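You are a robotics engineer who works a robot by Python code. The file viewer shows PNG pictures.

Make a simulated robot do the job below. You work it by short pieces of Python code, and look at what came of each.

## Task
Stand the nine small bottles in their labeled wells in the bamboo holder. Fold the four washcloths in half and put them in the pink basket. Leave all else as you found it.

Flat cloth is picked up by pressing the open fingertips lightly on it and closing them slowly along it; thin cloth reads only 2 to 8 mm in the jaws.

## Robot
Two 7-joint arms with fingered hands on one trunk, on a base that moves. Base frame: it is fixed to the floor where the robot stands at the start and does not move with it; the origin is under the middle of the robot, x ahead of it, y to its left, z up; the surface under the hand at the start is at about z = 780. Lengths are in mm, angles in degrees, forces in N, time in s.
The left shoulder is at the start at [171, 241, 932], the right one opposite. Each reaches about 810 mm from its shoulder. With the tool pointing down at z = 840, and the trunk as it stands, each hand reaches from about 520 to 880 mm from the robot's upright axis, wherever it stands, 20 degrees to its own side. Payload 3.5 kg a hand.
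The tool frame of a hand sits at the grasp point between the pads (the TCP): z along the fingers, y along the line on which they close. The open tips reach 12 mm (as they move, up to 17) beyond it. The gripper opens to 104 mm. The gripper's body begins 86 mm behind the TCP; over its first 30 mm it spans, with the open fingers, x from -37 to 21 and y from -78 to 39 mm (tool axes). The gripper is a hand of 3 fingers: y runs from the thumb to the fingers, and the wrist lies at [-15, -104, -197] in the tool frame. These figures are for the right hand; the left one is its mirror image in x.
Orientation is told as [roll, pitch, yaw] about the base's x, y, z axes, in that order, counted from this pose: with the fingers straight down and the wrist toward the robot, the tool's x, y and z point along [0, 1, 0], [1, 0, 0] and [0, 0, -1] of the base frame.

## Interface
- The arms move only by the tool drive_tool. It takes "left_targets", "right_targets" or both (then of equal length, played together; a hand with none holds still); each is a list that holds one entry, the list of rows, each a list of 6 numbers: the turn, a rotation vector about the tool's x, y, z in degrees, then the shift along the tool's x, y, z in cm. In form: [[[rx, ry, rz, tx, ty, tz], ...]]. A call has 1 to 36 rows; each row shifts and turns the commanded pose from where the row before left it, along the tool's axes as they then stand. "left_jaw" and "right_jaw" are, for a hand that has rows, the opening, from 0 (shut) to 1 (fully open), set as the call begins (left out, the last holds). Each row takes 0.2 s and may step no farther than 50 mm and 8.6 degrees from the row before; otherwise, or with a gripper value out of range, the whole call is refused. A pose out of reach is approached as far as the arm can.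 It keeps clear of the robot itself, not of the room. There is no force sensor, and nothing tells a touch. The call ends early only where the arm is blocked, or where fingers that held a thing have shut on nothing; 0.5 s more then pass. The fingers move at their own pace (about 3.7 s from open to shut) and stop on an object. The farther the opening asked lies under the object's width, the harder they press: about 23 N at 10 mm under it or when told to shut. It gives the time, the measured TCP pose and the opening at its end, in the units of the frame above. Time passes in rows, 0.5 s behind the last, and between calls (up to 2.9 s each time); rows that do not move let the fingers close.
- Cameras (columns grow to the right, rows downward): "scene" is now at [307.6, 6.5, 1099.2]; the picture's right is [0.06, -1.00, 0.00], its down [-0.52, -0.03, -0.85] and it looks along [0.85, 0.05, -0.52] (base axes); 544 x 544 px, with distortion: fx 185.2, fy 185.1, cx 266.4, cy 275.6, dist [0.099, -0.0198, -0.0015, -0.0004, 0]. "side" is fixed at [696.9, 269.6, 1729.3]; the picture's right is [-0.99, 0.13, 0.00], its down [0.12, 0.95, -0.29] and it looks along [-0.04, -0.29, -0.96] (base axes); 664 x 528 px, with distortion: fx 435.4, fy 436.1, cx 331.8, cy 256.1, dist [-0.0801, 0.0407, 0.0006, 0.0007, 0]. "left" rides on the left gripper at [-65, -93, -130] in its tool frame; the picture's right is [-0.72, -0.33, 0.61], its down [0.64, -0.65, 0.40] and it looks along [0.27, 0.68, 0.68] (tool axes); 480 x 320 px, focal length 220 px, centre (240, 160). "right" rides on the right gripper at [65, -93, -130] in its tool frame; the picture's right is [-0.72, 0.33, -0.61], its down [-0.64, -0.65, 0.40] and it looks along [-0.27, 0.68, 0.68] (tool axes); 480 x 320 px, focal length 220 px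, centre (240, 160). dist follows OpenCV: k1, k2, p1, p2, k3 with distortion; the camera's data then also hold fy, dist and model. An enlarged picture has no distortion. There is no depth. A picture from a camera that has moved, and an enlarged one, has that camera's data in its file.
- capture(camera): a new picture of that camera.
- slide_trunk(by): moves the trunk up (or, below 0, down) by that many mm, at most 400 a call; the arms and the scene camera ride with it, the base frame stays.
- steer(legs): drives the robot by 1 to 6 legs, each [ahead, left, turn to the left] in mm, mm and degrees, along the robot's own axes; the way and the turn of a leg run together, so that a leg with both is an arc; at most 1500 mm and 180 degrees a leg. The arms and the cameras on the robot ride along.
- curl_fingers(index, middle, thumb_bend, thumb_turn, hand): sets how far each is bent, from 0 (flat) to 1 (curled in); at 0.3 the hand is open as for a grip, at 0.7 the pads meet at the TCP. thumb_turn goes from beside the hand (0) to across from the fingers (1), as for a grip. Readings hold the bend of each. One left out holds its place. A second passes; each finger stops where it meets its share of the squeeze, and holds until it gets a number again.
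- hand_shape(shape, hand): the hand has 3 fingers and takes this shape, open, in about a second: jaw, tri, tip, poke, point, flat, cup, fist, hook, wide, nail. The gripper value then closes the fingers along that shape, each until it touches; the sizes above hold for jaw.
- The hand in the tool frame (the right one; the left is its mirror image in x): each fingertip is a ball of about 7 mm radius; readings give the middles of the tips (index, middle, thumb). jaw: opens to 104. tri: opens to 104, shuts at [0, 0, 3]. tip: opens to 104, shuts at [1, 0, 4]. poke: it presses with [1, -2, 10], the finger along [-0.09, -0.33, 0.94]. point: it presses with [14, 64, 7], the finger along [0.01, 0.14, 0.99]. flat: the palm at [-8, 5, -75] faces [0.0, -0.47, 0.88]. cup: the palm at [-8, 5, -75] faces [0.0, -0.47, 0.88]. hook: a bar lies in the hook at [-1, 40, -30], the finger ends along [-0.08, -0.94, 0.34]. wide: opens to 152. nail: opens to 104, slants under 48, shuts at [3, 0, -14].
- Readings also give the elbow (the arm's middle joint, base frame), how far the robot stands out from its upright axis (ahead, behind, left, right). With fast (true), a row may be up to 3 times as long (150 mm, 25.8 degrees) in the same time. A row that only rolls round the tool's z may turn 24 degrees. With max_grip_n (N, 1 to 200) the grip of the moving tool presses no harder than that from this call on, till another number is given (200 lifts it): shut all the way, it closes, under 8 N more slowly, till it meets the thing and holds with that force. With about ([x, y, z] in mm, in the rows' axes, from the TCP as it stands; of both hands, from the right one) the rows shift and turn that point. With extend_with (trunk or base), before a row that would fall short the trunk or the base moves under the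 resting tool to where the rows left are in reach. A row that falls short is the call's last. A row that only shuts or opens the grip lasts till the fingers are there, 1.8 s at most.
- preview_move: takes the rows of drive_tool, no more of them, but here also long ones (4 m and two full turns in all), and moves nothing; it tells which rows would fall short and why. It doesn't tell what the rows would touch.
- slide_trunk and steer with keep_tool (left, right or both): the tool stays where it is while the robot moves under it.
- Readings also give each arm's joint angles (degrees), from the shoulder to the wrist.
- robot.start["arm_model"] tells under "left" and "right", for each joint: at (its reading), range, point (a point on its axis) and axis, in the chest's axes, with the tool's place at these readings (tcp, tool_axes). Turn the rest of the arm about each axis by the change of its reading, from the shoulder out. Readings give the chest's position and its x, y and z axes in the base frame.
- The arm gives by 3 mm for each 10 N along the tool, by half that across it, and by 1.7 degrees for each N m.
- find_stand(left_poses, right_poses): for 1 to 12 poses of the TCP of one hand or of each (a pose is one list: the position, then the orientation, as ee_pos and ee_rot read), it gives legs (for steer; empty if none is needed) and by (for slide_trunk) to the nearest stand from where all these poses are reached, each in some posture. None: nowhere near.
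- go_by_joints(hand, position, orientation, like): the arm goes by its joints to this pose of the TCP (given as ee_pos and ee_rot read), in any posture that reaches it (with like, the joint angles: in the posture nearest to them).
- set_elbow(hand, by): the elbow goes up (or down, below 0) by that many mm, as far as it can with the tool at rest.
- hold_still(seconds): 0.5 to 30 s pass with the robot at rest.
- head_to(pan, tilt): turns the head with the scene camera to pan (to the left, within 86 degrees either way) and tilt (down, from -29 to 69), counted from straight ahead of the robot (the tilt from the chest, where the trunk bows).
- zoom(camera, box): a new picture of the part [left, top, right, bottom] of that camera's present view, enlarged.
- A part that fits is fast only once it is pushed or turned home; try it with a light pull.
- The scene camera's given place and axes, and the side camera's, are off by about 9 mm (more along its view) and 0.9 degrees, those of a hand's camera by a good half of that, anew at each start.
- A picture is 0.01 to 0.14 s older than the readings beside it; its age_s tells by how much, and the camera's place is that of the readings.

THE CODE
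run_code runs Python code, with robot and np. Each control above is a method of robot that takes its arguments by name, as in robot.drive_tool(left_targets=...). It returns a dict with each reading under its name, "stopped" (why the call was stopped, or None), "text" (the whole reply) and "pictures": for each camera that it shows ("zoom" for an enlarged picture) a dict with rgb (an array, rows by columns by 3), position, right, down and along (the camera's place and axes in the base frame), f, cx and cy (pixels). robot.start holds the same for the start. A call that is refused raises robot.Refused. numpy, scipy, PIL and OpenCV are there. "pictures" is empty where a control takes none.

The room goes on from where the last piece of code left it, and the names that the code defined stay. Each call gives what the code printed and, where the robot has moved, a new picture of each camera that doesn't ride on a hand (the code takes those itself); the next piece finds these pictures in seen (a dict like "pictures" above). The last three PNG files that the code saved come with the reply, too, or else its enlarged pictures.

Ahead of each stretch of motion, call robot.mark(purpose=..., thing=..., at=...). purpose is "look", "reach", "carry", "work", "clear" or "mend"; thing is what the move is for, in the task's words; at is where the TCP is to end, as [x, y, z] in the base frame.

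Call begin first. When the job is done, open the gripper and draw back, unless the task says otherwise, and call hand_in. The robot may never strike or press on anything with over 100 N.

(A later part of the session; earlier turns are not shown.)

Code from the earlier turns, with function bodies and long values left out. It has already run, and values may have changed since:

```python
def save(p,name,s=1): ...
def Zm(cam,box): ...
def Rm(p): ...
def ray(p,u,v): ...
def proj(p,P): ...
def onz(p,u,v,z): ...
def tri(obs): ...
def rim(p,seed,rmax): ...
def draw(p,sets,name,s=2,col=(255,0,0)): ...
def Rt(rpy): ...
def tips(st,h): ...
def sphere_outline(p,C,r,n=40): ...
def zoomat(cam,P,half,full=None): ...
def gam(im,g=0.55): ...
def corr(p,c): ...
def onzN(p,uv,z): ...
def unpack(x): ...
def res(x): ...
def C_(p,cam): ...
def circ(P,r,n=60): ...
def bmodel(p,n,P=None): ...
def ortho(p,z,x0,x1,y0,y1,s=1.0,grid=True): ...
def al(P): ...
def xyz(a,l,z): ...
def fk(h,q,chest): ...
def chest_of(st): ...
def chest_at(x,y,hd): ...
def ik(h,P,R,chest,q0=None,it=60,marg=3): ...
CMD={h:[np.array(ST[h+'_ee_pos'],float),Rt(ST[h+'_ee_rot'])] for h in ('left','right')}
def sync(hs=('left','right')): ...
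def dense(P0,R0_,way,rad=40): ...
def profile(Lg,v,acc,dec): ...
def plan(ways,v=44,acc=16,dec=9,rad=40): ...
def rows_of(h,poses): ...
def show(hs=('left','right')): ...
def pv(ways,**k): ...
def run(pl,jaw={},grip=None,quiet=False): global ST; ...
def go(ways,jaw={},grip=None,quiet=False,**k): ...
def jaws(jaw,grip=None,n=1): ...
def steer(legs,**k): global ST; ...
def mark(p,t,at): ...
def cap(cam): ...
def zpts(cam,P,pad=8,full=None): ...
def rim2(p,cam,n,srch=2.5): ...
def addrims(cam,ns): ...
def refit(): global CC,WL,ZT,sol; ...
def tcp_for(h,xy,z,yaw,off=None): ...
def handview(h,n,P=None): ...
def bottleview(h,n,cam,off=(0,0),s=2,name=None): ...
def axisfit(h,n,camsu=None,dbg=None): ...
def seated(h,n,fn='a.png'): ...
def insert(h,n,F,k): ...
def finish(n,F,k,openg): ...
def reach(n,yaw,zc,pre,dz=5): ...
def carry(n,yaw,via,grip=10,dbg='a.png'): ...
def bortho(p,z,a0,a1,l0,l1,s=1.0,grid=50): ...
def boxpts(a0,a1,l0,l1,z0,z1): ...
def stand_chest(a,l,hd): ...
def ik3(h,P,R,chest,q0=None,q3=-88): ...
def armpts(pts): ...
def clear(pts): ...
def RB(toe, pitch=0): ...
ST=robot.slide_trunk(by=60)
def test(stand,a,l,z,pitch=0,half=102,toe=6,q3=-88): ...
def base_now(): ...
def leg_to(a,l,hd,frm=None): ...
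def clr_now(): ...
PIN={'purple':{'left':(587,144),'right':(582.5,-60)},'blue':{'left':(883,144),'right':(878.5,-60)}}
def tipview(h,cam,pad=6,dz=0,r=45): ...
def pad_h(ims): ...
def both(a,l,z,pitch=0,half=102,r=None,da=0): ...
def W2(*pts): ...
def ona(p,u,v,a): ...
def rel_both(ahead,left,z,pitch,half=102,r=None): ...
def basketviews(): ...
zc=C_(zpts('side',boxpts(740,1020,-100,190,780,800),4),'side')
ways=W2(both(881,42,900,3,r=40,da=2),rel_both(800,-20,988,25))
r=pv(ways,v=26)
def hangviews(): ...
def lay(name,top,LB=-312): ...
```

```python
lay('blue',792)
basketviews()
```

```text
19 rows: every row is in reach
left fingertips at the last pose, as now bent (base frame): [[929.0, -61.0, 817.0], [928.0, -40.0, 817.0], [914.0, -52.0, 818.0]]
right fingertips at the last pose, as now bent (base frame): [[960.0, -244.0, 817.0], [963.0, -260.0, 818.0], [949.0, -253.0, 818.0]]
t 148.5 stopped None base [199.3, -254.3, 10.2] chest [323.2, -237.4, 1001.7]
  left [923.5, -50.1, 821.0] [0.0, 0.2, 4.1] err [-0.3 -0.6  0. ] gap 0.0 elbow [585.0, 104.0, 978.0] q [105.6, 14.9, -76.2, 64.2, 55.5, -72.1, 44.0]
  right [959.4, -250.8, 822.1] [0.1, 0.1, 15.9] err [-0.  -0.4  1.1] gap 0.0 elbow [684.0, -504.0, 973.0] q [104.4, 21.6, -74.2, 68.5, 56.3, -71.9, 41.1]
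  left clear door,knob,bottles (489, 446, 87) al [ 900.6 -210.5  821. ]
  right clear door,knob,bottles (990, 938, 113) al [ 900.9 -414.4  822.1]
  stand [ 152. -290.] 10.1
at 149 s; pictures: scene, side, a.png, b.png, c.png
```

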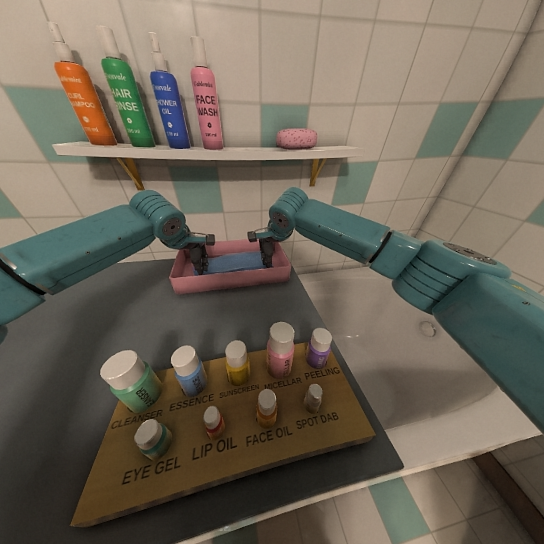

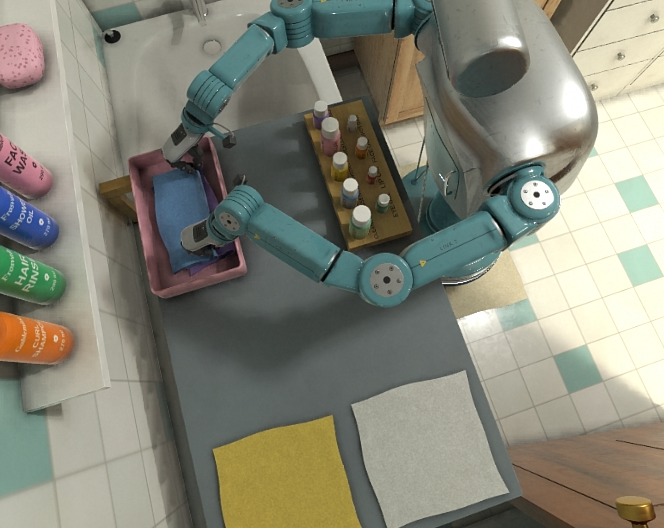

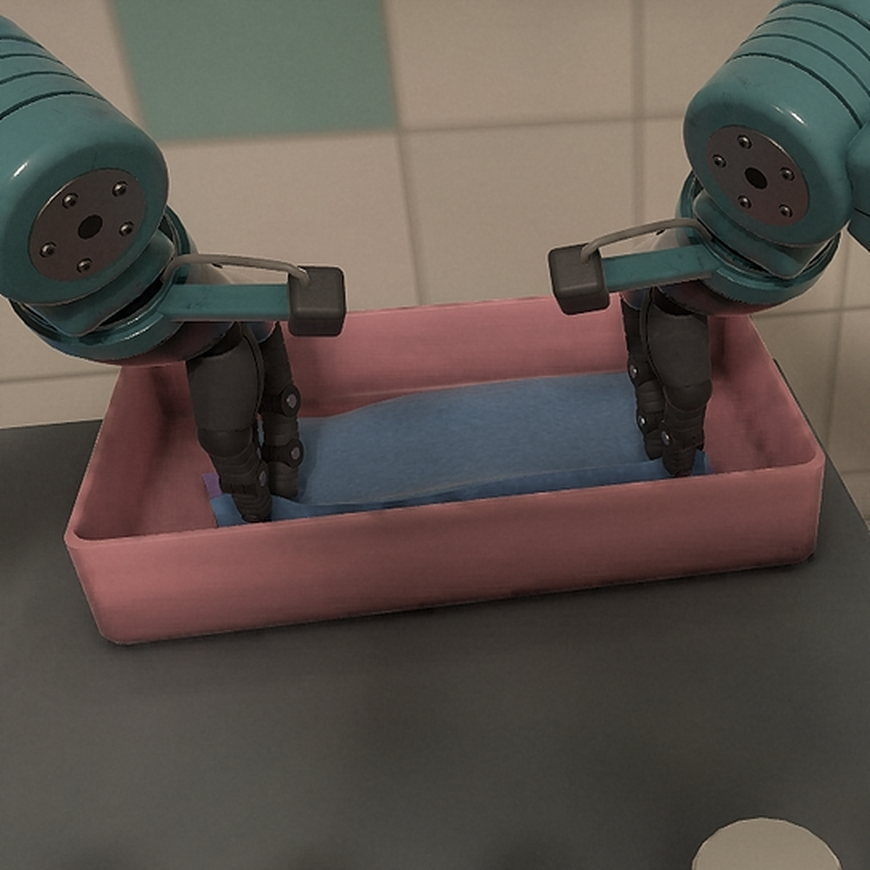

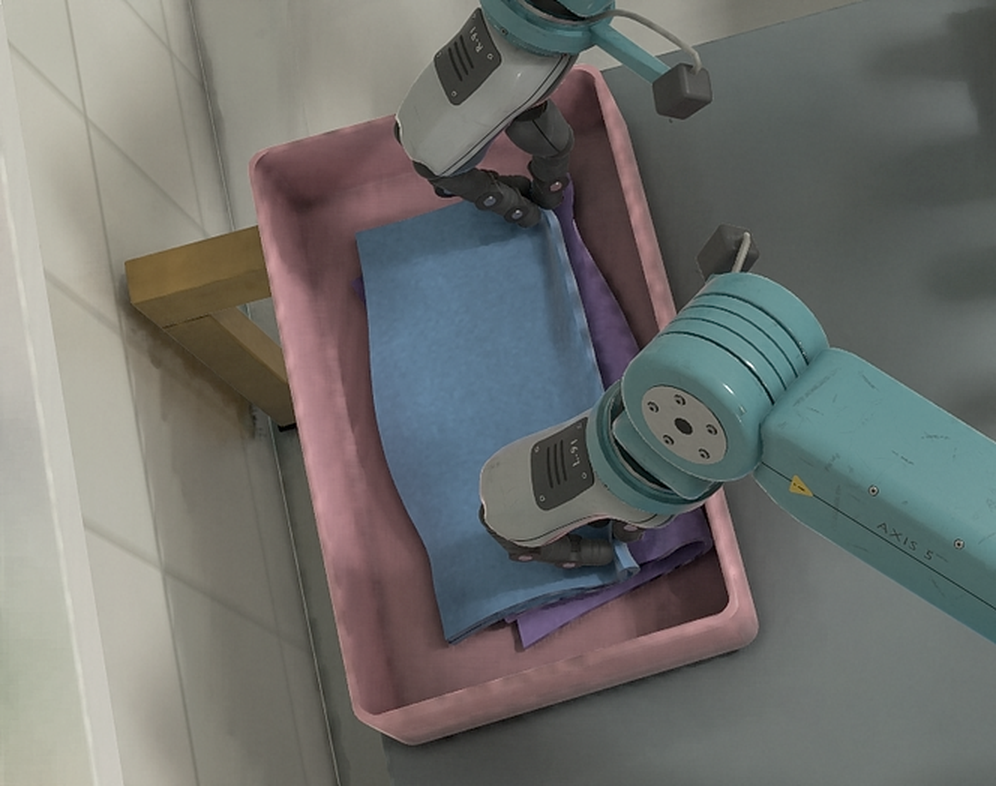

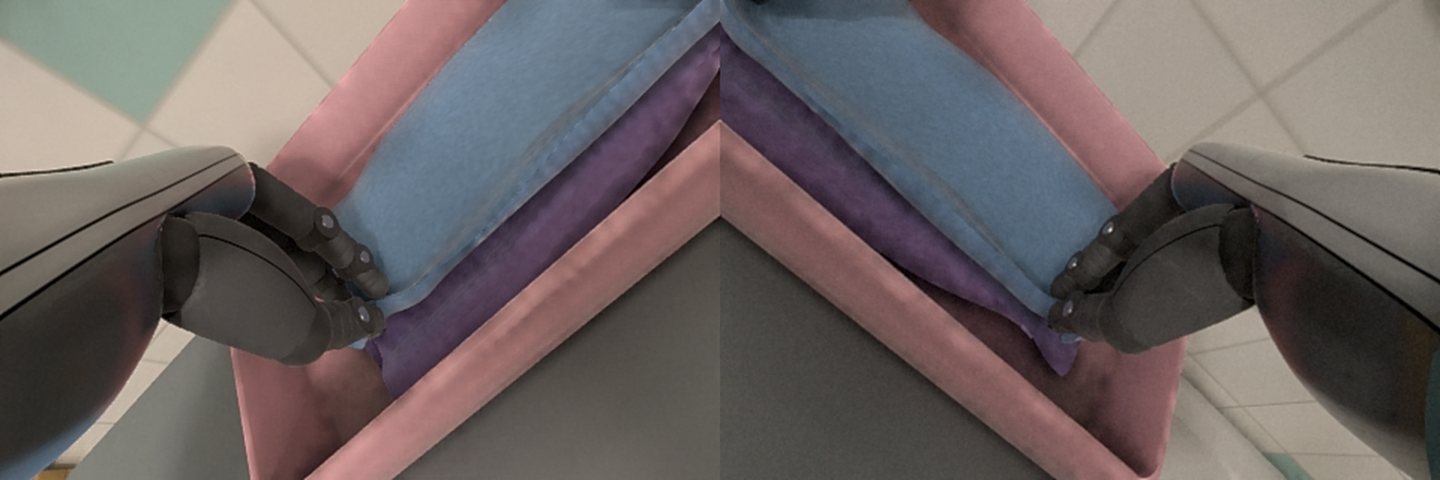

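```python
def release(name,LB=-312):
    z=CMD['right'][0][2]
    mark('clear',name+' washcloth',xyz(872,LB-102,935))
    jaws({'left':26,'right':26})
    ways=W2(both(901,LB,z+42,0,r=20),both(872,LB,935,0))
    go(ways,jaw={'left':36,'right':36},v=30,acc=5);clr_now()
release('blue')
basketviews()
def ev(stand,name,tl,tr):
    ch=stand_chest(*stand);m=999;q4=999;o=[]
    for h,t in (('left',tl),('right',tr)):
        for q3 in (-72,-86):
            q,e,pts=ik3(h,xyz(*PIN[name][h],794),RB(t),ch,q3=q3)
            if e>1.5: return None
            c=clear(pts);m=min(m,*c);q4=min(q4,q[3]);o.append(c)
    return m,round(q4),stand,tl,tr,o
PIN['white']={'left':(587,420),'right':(582.5,216)};PIN['yellow']={'left':(883,420),'right':(878.5,216)}
import itertools,time
t0=time.time()
R_=[ev((a,l,hd),'yellow',tl,8) for a in (150,170) for l in (0,25,50,75) for hd in (14,20,26) for tl in (-2,6)]
for x in sorted([r for r in R_ if r and r[1]>=25],reverse=True)[:8]: print(x)
R_=[ev((a,l,hd),'white',tl,12) for a in (-160,-120,-80,-40) for l in (-120,-80,-40,0) for hd in (22,30,38) for tl in (8,)]
for x in sorted([r for r in R_ if r and r[1]>=25],reverse=True)[:8]: print(x)
print(time.time()-t0)
```

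```text
t 150.5 stopped None base [199.3, -254.3, 10.2] chest [323.4, -237.4, 1001.7]
  left [923.7, -50.1, 821.0] [0.1, 0.2, 4.1] err [-0.1 -0.6  0. ] gap 27.7 elbow [585.0, 104.0, 978.0] q [105.7, 14.9, -76.2, 64.2, 55.5, -72.1, 44.0]
  right [959.6, -249.9, 821.1] [0.1, 0.1, 15.9] err [0.2 0.5 0.1] gap 26.5 elbow [684.0, -503.0, 973.0] q [104.3, 21.4, -74.2, 68.4, 56.2, -71.9, 41.1]
t 153.3 stopped None base [199.3, -254.3, 10.2] chest [324.0, -237.2, 1000.1]
  left [895.2, -54.1, 935.2] [0.1, 0.2, 4.1] err [-0.1  0.5  0.2] gap 37.1 elbow [581.0, 110.0, 1035.0] q [116.7, 16.0, -71.8, 68.4, 62.2, -84.5, 43.5]
  right [930.7, -254.6, 934.7] [0.1, 0.1, 15.9] err [-0.2  0.9 -0.3] gap 36.3 elbow [683.0, -509.0, 1029.0] q [115.5, 22.5, -70.5, 72.5, 63.1, -84.3, 41.1]
  left clear door,knob,bottles (485, 446, 130) al [ 872.  -209.5  935.2]
  right clear door,knob,bottles (982, 938, 150) al [ 872.  -413.1  934.7]
  stand [ 153. -290.] 10.1
(37, 29, (150, 0, 26), 6, 8, [(108, 81, 460), (107, 82, 462), (462, 469, 37), (462, 470, 46)])
(36, 40, (170, 25, 20), 6, 8, [(53, 42, 460), (50, 43, 460), (462, 470, 36), (462, 470, 45)])
(36, 40, (170, 25, 20), -2, 8, [(52, 42, 460), (49, 43, 460), (462, 470, 36), (462, 470, 45)])
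(30, 36, (150, 25, 26), 6, 8, [(83, 57, 483), (80, 57, 485), (462, 470, 30), (462, 470, 42)])
(30, 30, (150, 25, 26), -2, 8, [(87, 60, 482), (85, 61, 483), (462, 470, 30), (462, 470, 42)])
(29, 40, (150, 50, 20), 6, 8, [(47, 29, 491), (44, 30, 491), (462, 468, 49), (462, 469, 57)])
(28, 40, (150, 50, 26), 6, 8, [(61, 34, 505), (59, 35, 506), (462, 470, 28), (462, 470, 42)])
(28, 40, (150, 50, 20), -2, 8, [(45, 28, 491), (43, 30, 491), (462, 468, 49), (462, 469, 57)])
(38, 35, (-40, -120, 38), 8, 12, [(70, 38, 515), (69, 38, 517), (303, 274, 79), (303, 274, 87)])
(31, 25, (-120, -40, 30), 8, 12, [(66, 31, 518), (65, 31, 519), (303, 274, 155), (303, 274, 164)])
(25, 29, (-80, -40, 38), 8, 12, [(63, 25, 519), (63, 26, 519), (303, 274, 80), (303, 274, 89)])
(18, 39, (-40, -120, 30), 8, 12, [(59, 18, 519), (58, 19, 519), (303, 274, 132), (303, 274, 140)])
(17, 46, (-80, -80, 30), 8, 12, [(58, 17, 519), (57, 18, 519), (303, 274, 137), (303, 274, 146)])
(14, 48, (-40, -80, 38), 8, 12, [(57, 14, 519), (55, 14, 519), (303, 274, 57), (303, 274, 69)])
(6, 38, (-120, 0, 30), 8, 12, [(51, 6, 519), (50, 6, 519), (303, 274, 133), (303, 274, 145)])
(2, 40, (-80, 0, 38), 8, 12, [(49, 2, 519), (48, 2, 519), (303, 274, 70), (303, 274, 81)])
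2.217993974685669
at 153 s; pictures: scene, side, a.png, b.png, c.png
```

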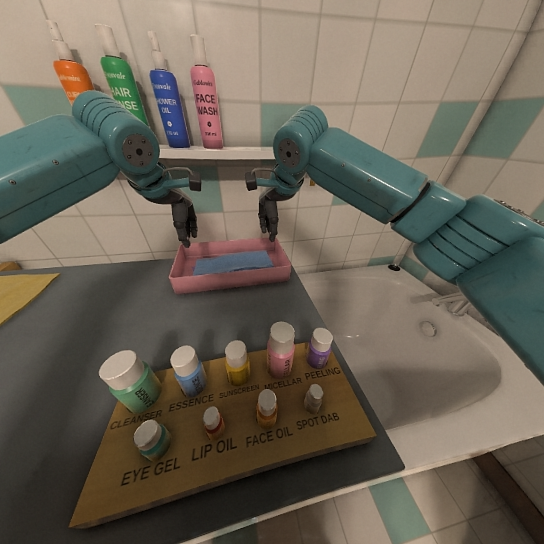

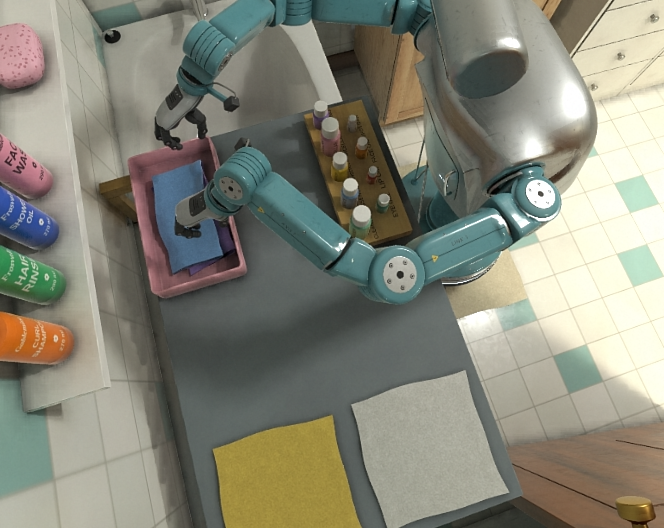

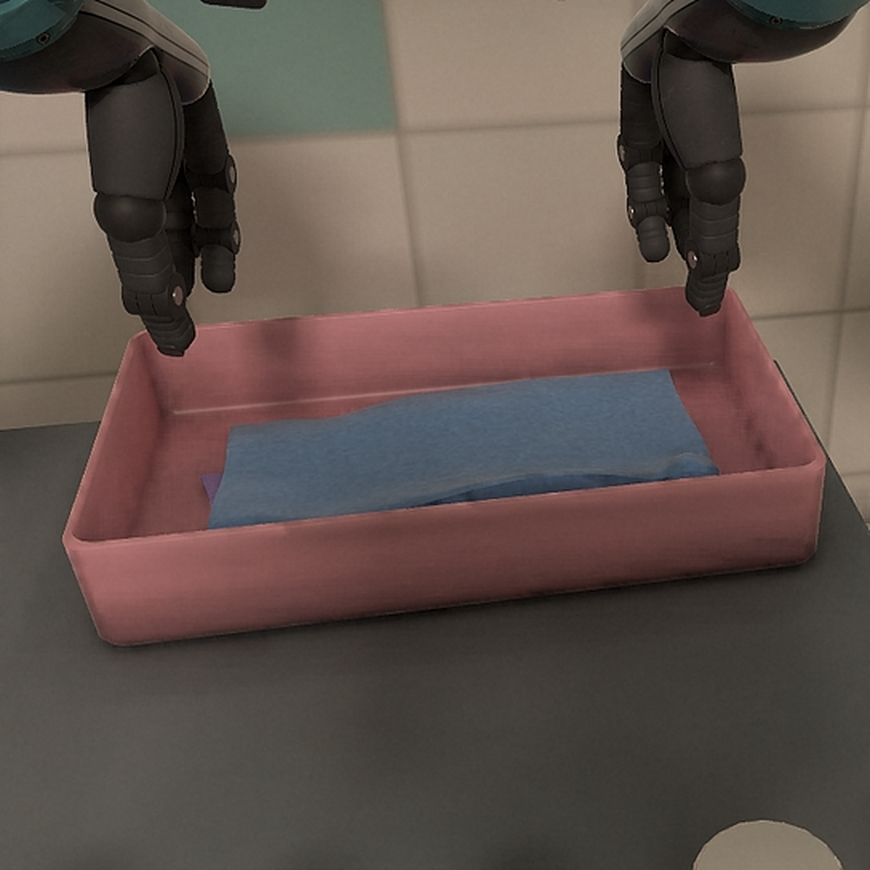

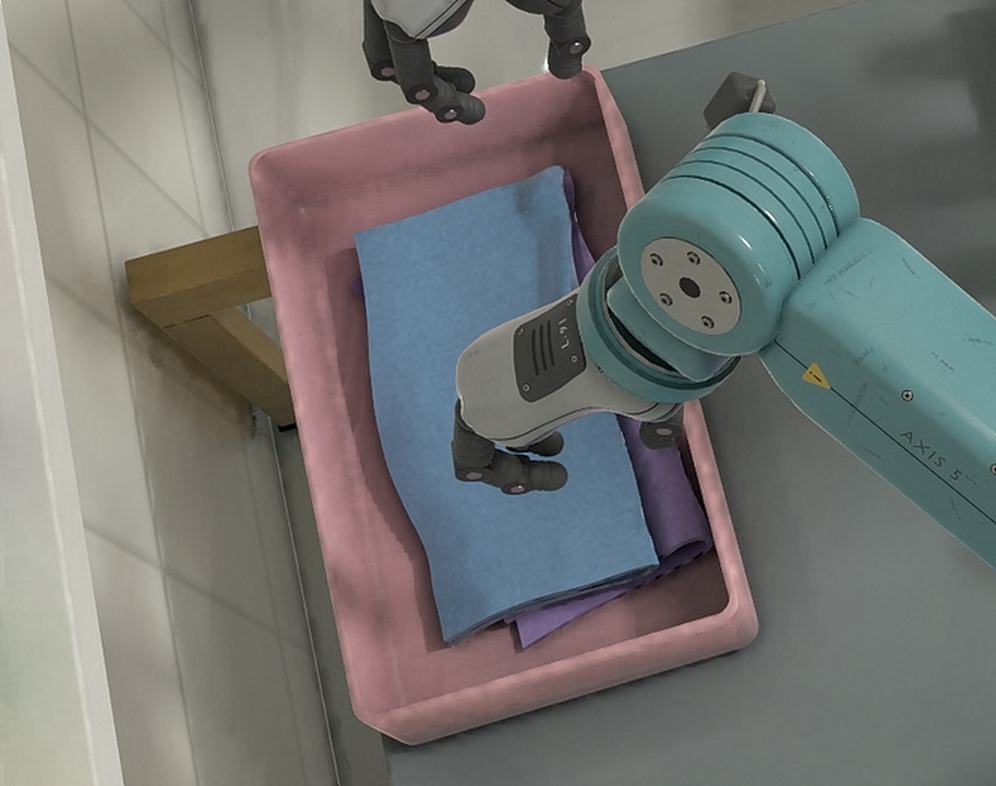

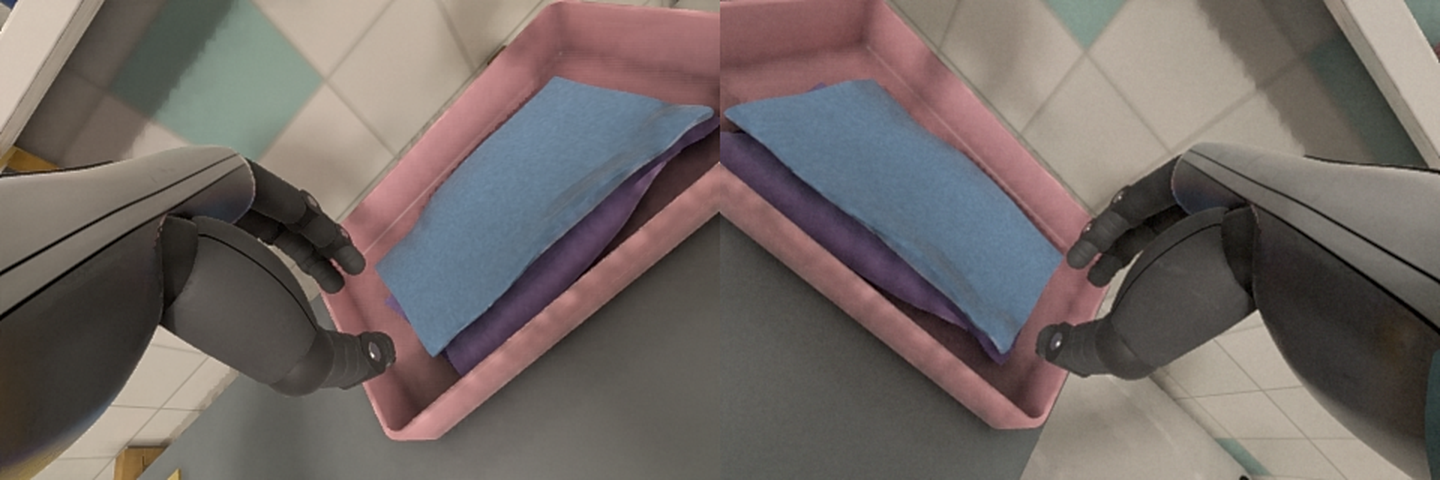

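```python
mark('reach','yellow washcloth',xyz(878,216,792))
steer([leg_to(162,18,23)]);clr_now()
zc=C_(zpts('scene',boxpts(740,1020,180,460,780,790),4),'scene')
save(bortho(zc,784,730,1030,170,480,2.6),'a.png')
TY={'left':2,'right':8}
PIN['yellow']={'left':(882.5,420),'right':(878,216)}
ways={h:[(xyz(*PIN['yellow'][h],832)+xyz(-4,-4,0),RB(TY[h]),15),(xyz(*PIN['yellow'][h],792.3),None)] for h in ('left','right')}
pv(ways,v=26,dec=3)
def simpath(ways,**k):
    pl=plan(ways,**k);ch=chest_of(ST)
    for h in pl:
        for q3 in (-70,-86):
            o=[];q=ST[h+'_joint angles']
            for P,R in pl[h]:
                q,e,pts=ik3(h,P,R,ch,q0=q,q3=q3);o.append((*clear(pts),q[3],-e))
            print(h,q3,'min door,knob,bottles,q4,-err',np.min(o,0).round(0))
simpath(ways,v=26,dec=3)
```

```text
t 155.8 stopped None base [155.5, 43.3, 22.9] chest [272.5, 92.3, 1000.1]
  left [788.0, 398.8, 935.1] [0.1, 0.2, 17.1] err [0. 0. 0.] gap 37.1 elbow [445.0, 488.0, 1035.0] q [116.6, 15.9, -71.8, 68.4, 62.2, -84.5, 43.5]
  right [867.6, 211.4, 934.7] [0.2, 0.1, 28.9] err [0. 0. 0.] gap 36.3 elbow [683.0, -91.9, 1029.0] q [115.5, 22.5, -70.5, 72.6, 63.1, -84.3, 41.0]
  left clear door,knob,bottles (107, 88, 431) al [845.5 255.2 935.1]
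  right clear door,knob,bottles (604, 593, 61) al [891.2  56.8 934.7]
  stand [163.  15.] 23.0
14 rows: every row is in reach
left fingertips at the last pose, as now bent (base frame): [[821.0, 566.0, 788.0], [818.0, 583.0, 788.0], [771.0, 562.0, 789.0]]
right fingertips at the last pose, as now bent (base frame): [[849.0, 379.0, 788.0], [854.0, 363.0, 788.0], [803.0, 357.0, 789.0]]
left -70 min door,knob,bottles,q4,-err [ 65.  50. 436.  50.  -0.]
left -86 min door,knob,bottles,q4,-err [ 61.  51. 436.  50.  -0.]
right -70 min door,knob,bottles,q4,-err [461. 469.  31.  42.  -0.]
right -86 min door,knob,bottles,q4,-err [461. 469.  42.  42.  -0.]
at 156 s; pictures: scene, side, a.png
```

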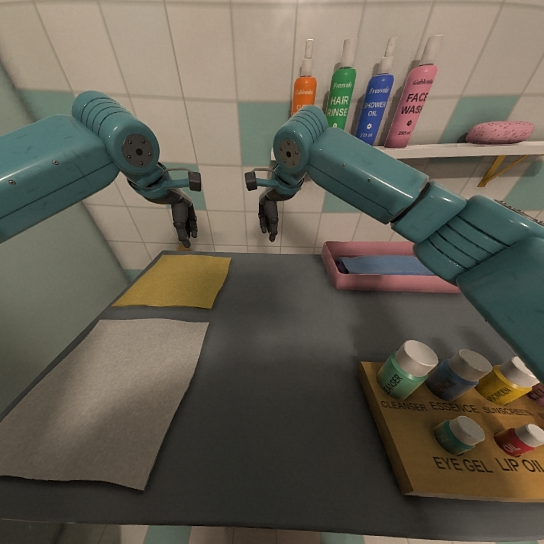

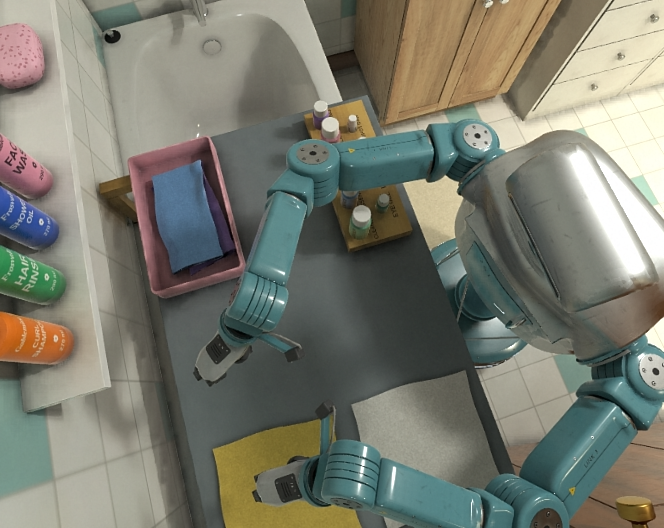

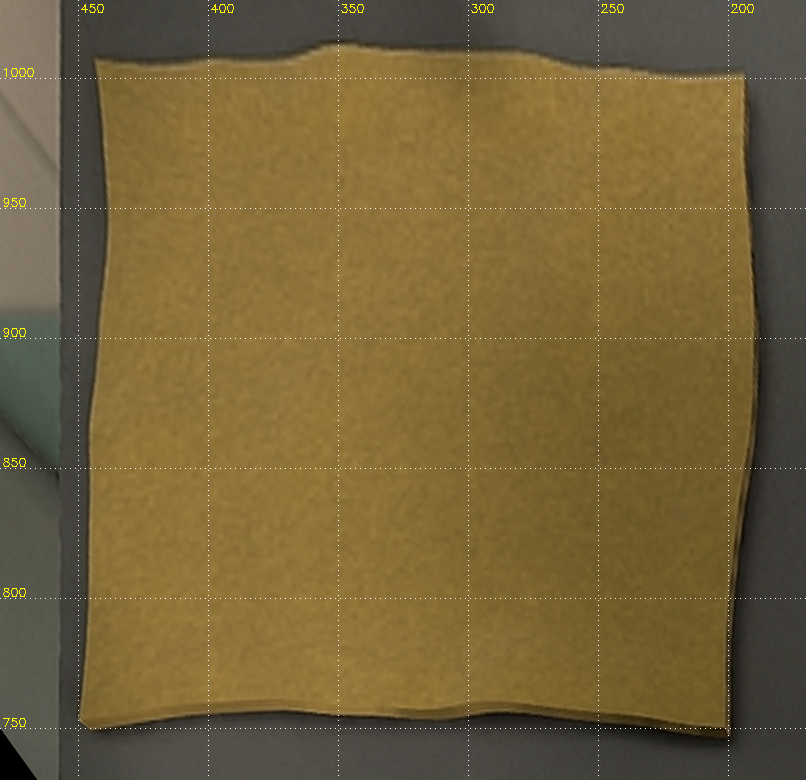

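```python
go(ways,v=26,dec=3);clr_now()
print(al(tips(ST,'left')).round(1),al(tips(ST,'right')).round(1))
if all(1.0<ST[h+'_ee_pos'][2]-CMD[h][0][2]<4.5 for h in ('left','right')):
    mark('work','yellow washcloth',CMD['right'][0])
    jaws({'left':0,'right':0},grip=22,n=2)
    print(ST['left_fingertips'],ST['right_fingertips'])
save(gam(pad_h([tipview('left','left',r=60),tipview('right','right',r=60)]),.8),'a.png',1.5)
zc=C_(zpts('scene',boxpts(740,1020,180,460,780,790),4),'scene')
save(bortho(zc,784,730,1030,170,480,2.6),'b.png')
```

```text
t 158.8 stopped None base [155.4, 43.6, 22.9] chest [271.6, 92.3, 1000.5]
  left [795.1, 567.7, 794.6] [0.0, 0.0, 12.2] err [-0.6  0.1  2.3] gap 37.1 elbow [414.0, 529.0, 963.0] q [102.3, 25.6, -70.6, 50.1, 66.4, -61.1, 12.9]
  right [826.8, 366.0, 794.7] [-0.2, 0.0, 17.8] err [-0.   0.1  2.4] gap 36.3 elbow [624.0, 63.0, 983.0] q [107.7, -8.9, -84.0, 41.4, 52.1, -72.1, 59.6]
  left clear door,knob,bottles (67, 50, 469) al [882.  420.2 794.6]
  right clear door,knob,bottles (461, 469, 43) al [878.  216.1 794.7]
  stand [162.  15.] 23.0
[[908.2 415.2 791.6]
 [906.5 432.6 790.6]
 [856.5 419.1 792.5]] [[901.7 226.2 791.1]
 [904.6 208.1 791.6]
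 [851.6 212.3 792.4]]
t 161.5 stopped None base [155.5, 43.6, 22.9] chest [271.8, 92.5, 1000.3]
  left [794.9, 567.1, 793.6] [-0.1, 0.1, 12.2] err [-0.8 -0.5  1.3] gap 0.0 elbow [414.0, 529.0, 963.0] q [102.2, 25.6, -70.6, 50.2, 66.4, -61.2, 13.0]
  right [827.1, 366.7, 795.1] [0.1, -0.2, 18.0] err [0.3 0.8 2.8] gap 1.6 elbow [625.0, 62.0, 983.0] q [107.7, -8.7, -84.0, 41.9, 52.0, -71.9, 59.9]
[[-6.0, 0.7, 2.9], [10.8, -0.2, 0.7], [2.5, -3.6, -0.3]] [[6.1, 1.1, 3.9], [-10.5, 2.9, 3.0], [-0.3, -12.7, 1.8]]
at 162 s; pictures: scene, side, a.png, b.png
```

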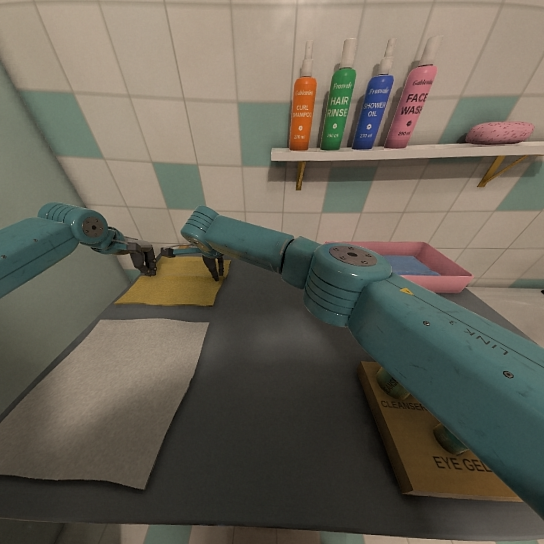

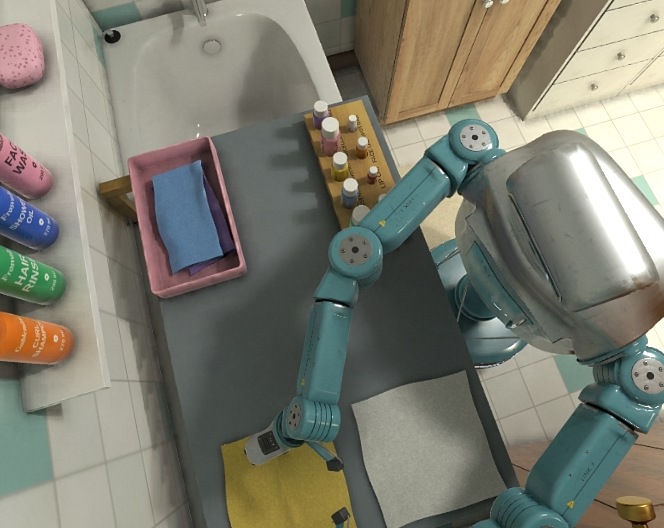

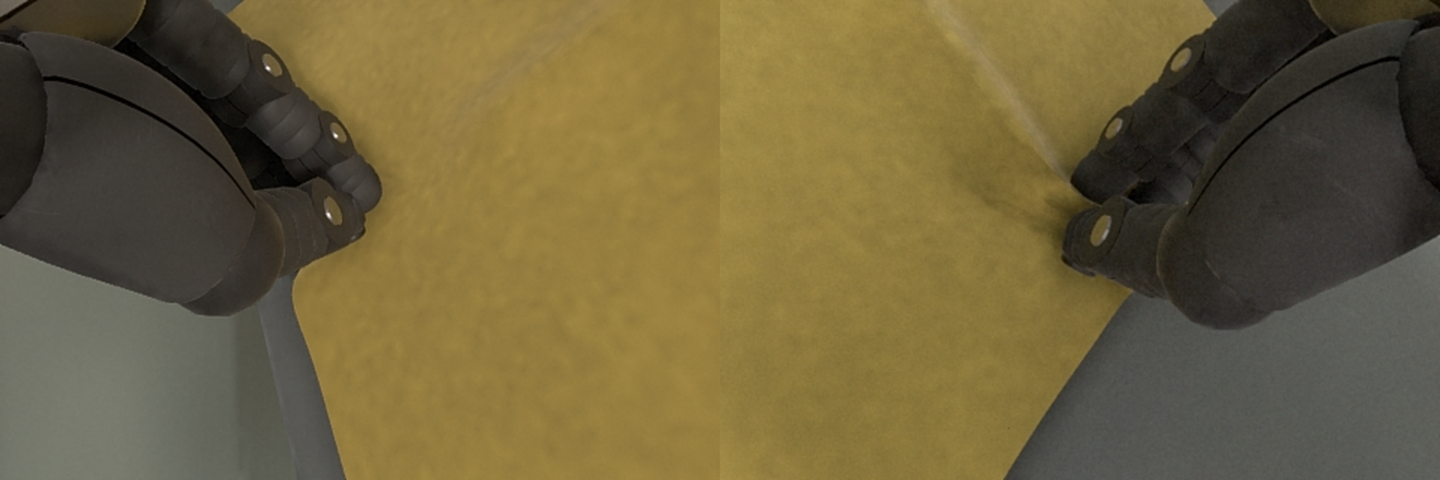

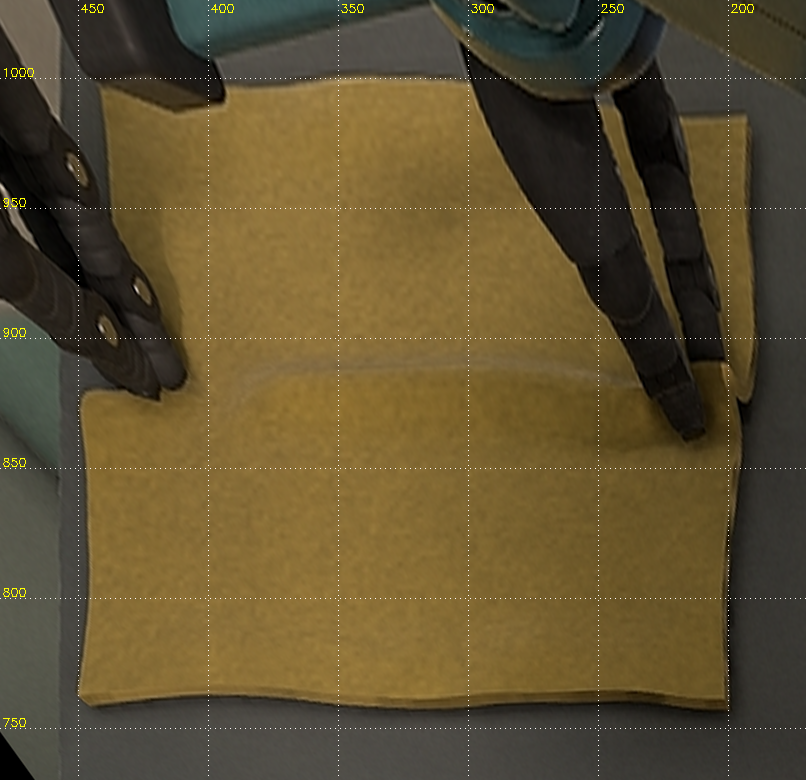

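```python
save(gam(tipview('left','left',r=32),.7),'a.png',2);save(gam(tipview('left','scene',r=50,pad=2),.7),'b.png',1.6)
```

```text
at 162 s; pictures: a.png, b.png
```

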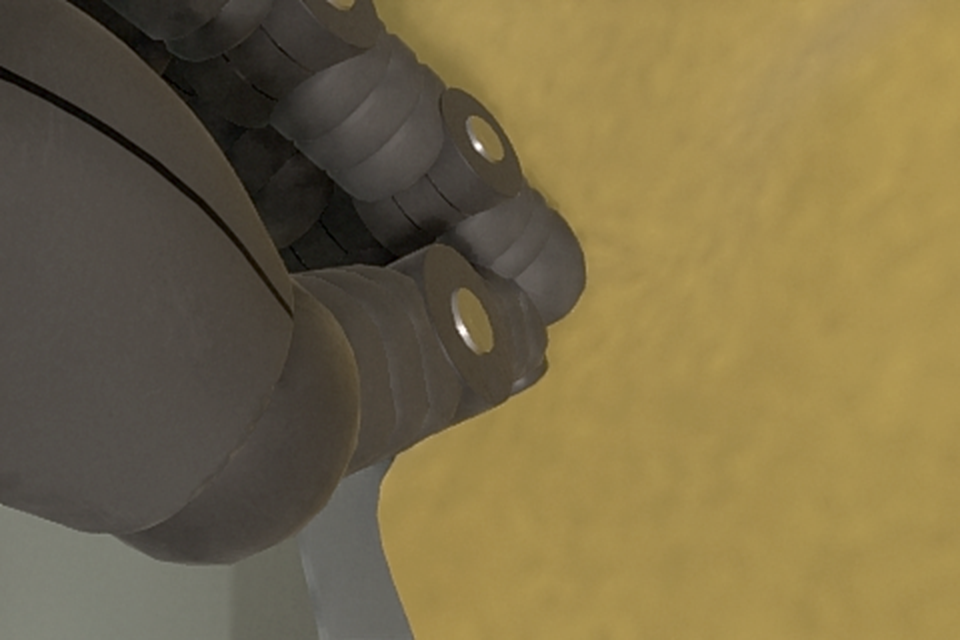

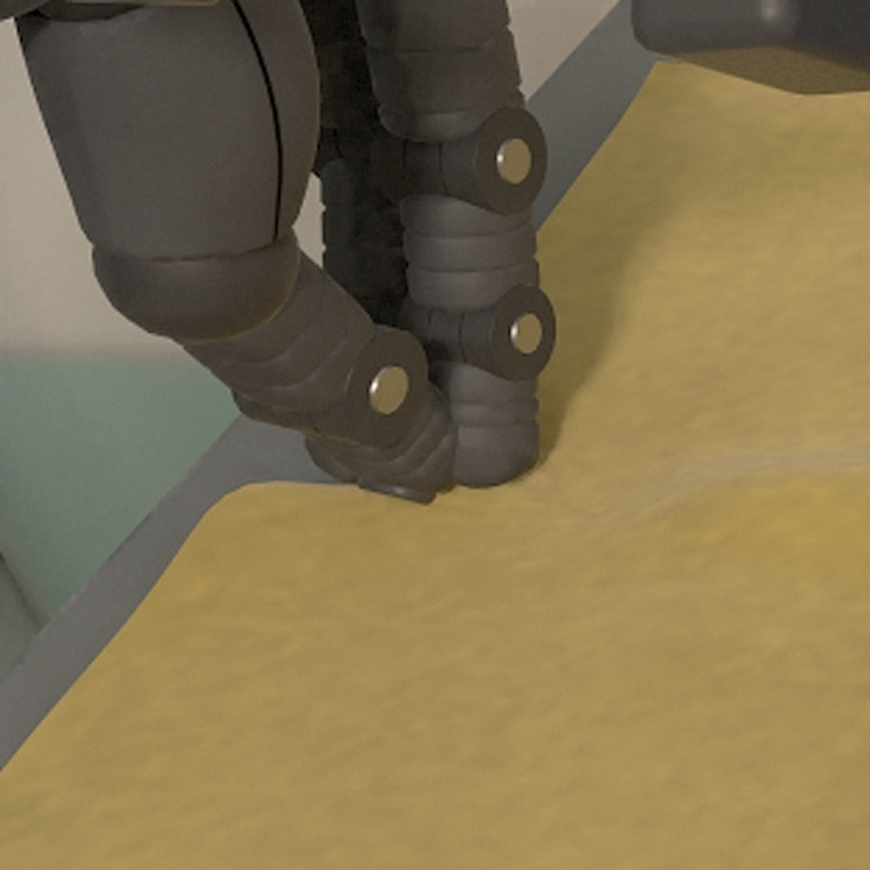

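```python
mark('mend','yellow washcloth',xyz(881,415,792))
pl=plan({'left':[(xyz(882,419,806),None,4),(xyz(881,415,812),None)]},v=8,acc=6)
pl['left']+= [pl['left'][-1]]*2
run(pl,jaw={'left':38})
save(gam(tipview('left','left',r=50,dz=15),.7),'a.png',2);save(gam(tipview('left','scene',r=60,pad=2,dz=15),.7),'b.png',1.6)
zc=C_(zpts('scene',boxpts(740,1020,180,460,780,790),4),'scene')
save(bortho(zc,784,730,1030,170,480,2.6),'c.png')
```

```text
t 163.7 stopped None base [155.5, 43.6, 22.9] chest [272.0, 92.5, 1000.3]
  left [795.5, 561.6, 811.6] [0.0, 0.1, 12.2] err [ 0.4 -0.8 -0.4] gap 35.9 elbow [415.0, 529.0, 971.0] q [103.8, 25.4, -70.1, 51.2, 66.1, -63.5, 14.0]
at 164 s; pictures: scene, side, a.png, b.png, c.png
```

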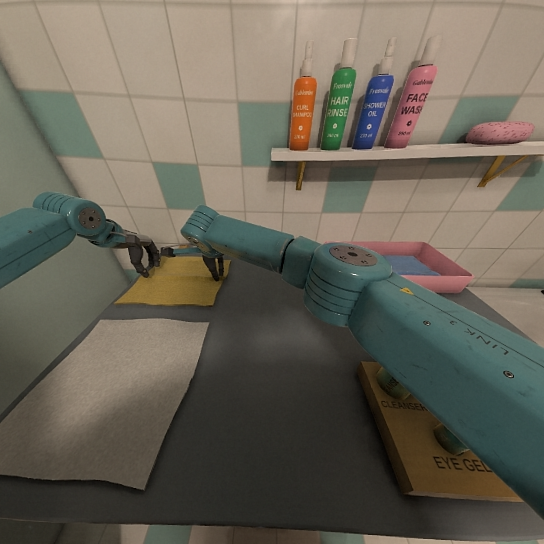

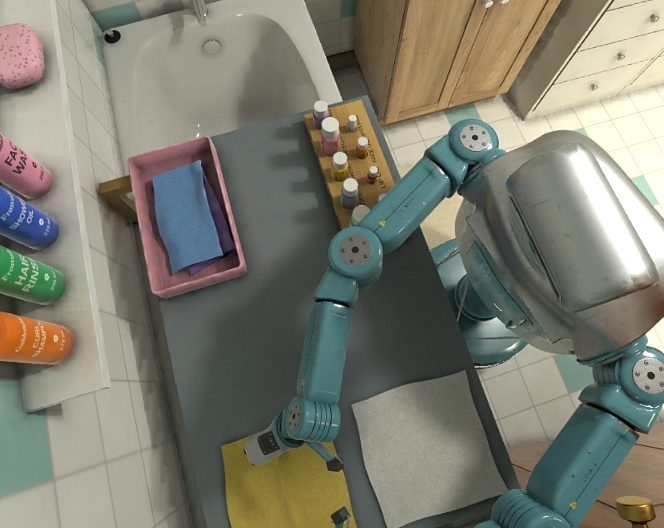

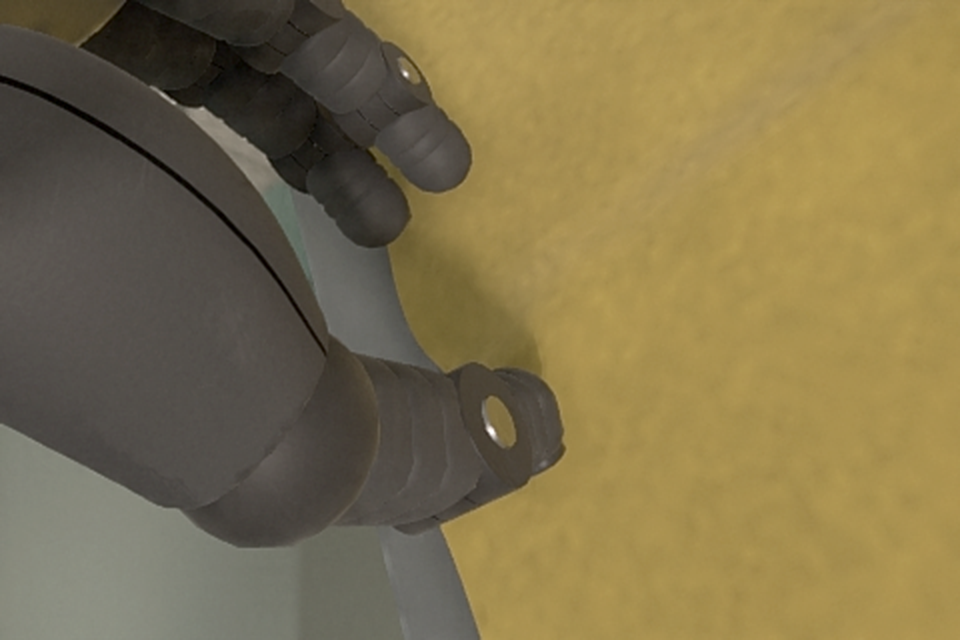

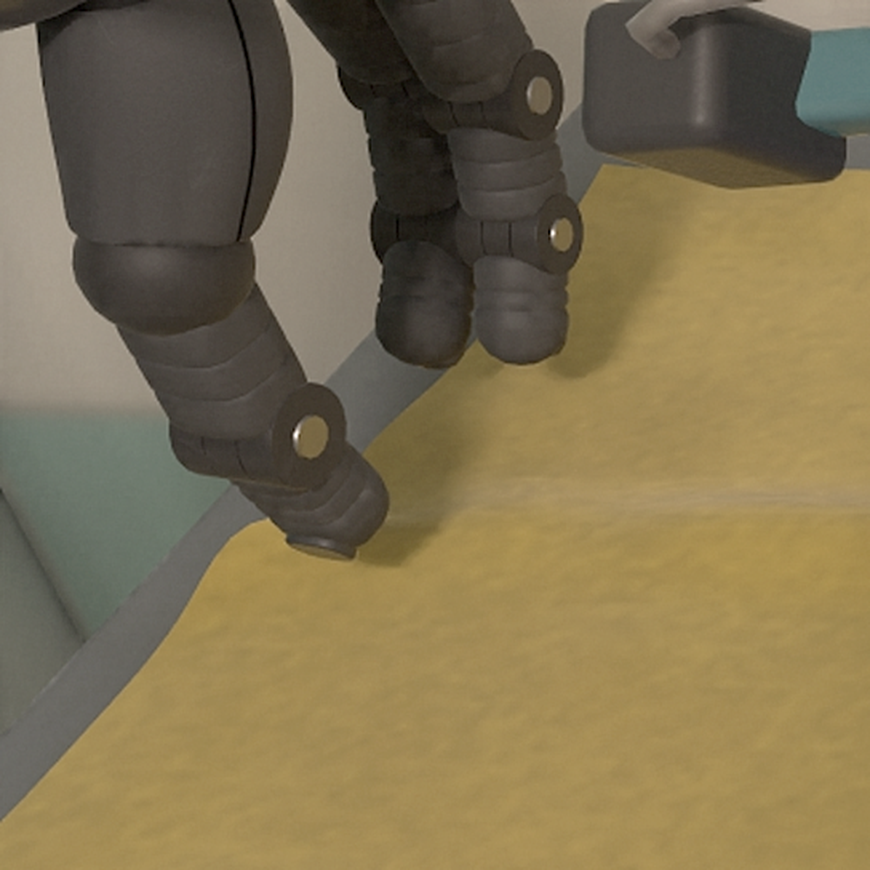

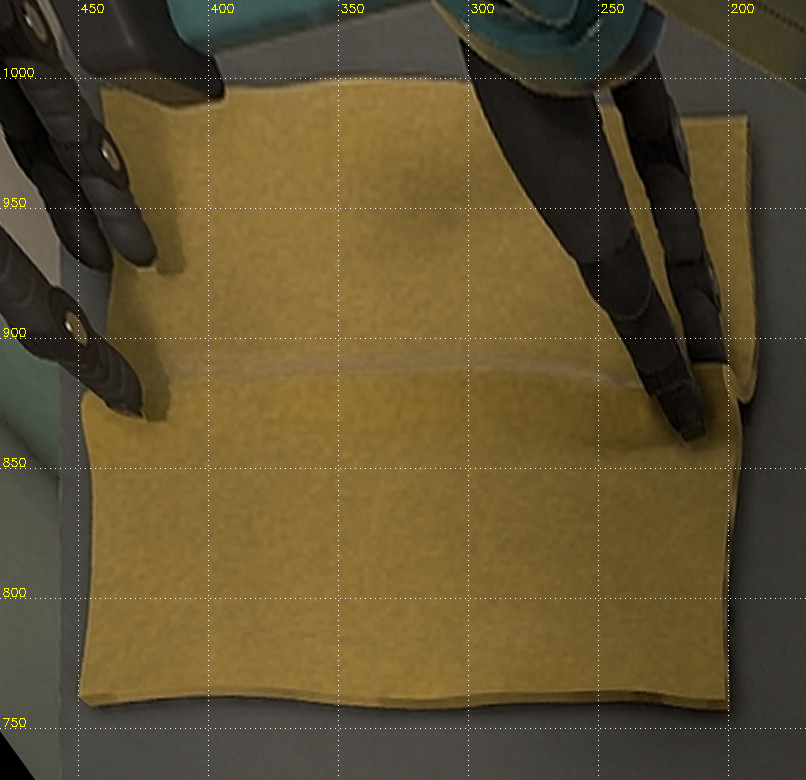

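```python
go({'left':[(xyz(879,416,791.3),None)]},v=10,dec=3)
jaws({'left':0},grip=22,n=2)
print(ST['left_fingertips'],ST['right_fingertips'])
save(gam(tipview('left','left',r=40),.7),'a.png',2);save(gam(tipview('left','scene',r=50,pad=2),.7),'b.png',1.6)
zc=C_(zpts('scene',boxpts(740,1020,180,460,780,790),4),'scene')
save(bortho(zc,784,730,1030,170,480,2.6),'c.png')
```

```text
t 165.0 stopped None base [155.5, 43.6, 22.9] chest [271.7, 92.3, 1000.4]
  left [793.8, 561.9, 794.6] [0.0, -0.3, 12.2] err [ 0.9 -1.1  3.3] gap 38.2 elbow [411.0, 532.0, 961.0] q [101.6, 26.3, -70.1, 52.7, 65.1, -61.6, 14.8]
t 168.4 stopped None base [155.5, 43.6, 22.9] chest [271.8, 92.3, 1000.3]
  left [794.5, 561.5, 794.5] [-0.1, -0.3, 12.2] err [ 1.6 -1.5  3.2] gap 12.1 elbow [411.0, 531.0, 960.0] q [101.6, 26.2, -70.1, 52.6, 65.0, -61.5, 14.9]
[[-6.4, 18.7, 4.0], [11.2, 20.3, 3.0], [-0.9, 0.6, 0.6]] [[6.1, 1.1, 3.9], [-10.5, 2.9, 3.0], [1.0, -13.1, 2.8]]
at 168 s; pictures: scene, side, a.png, b.png, c.png
```

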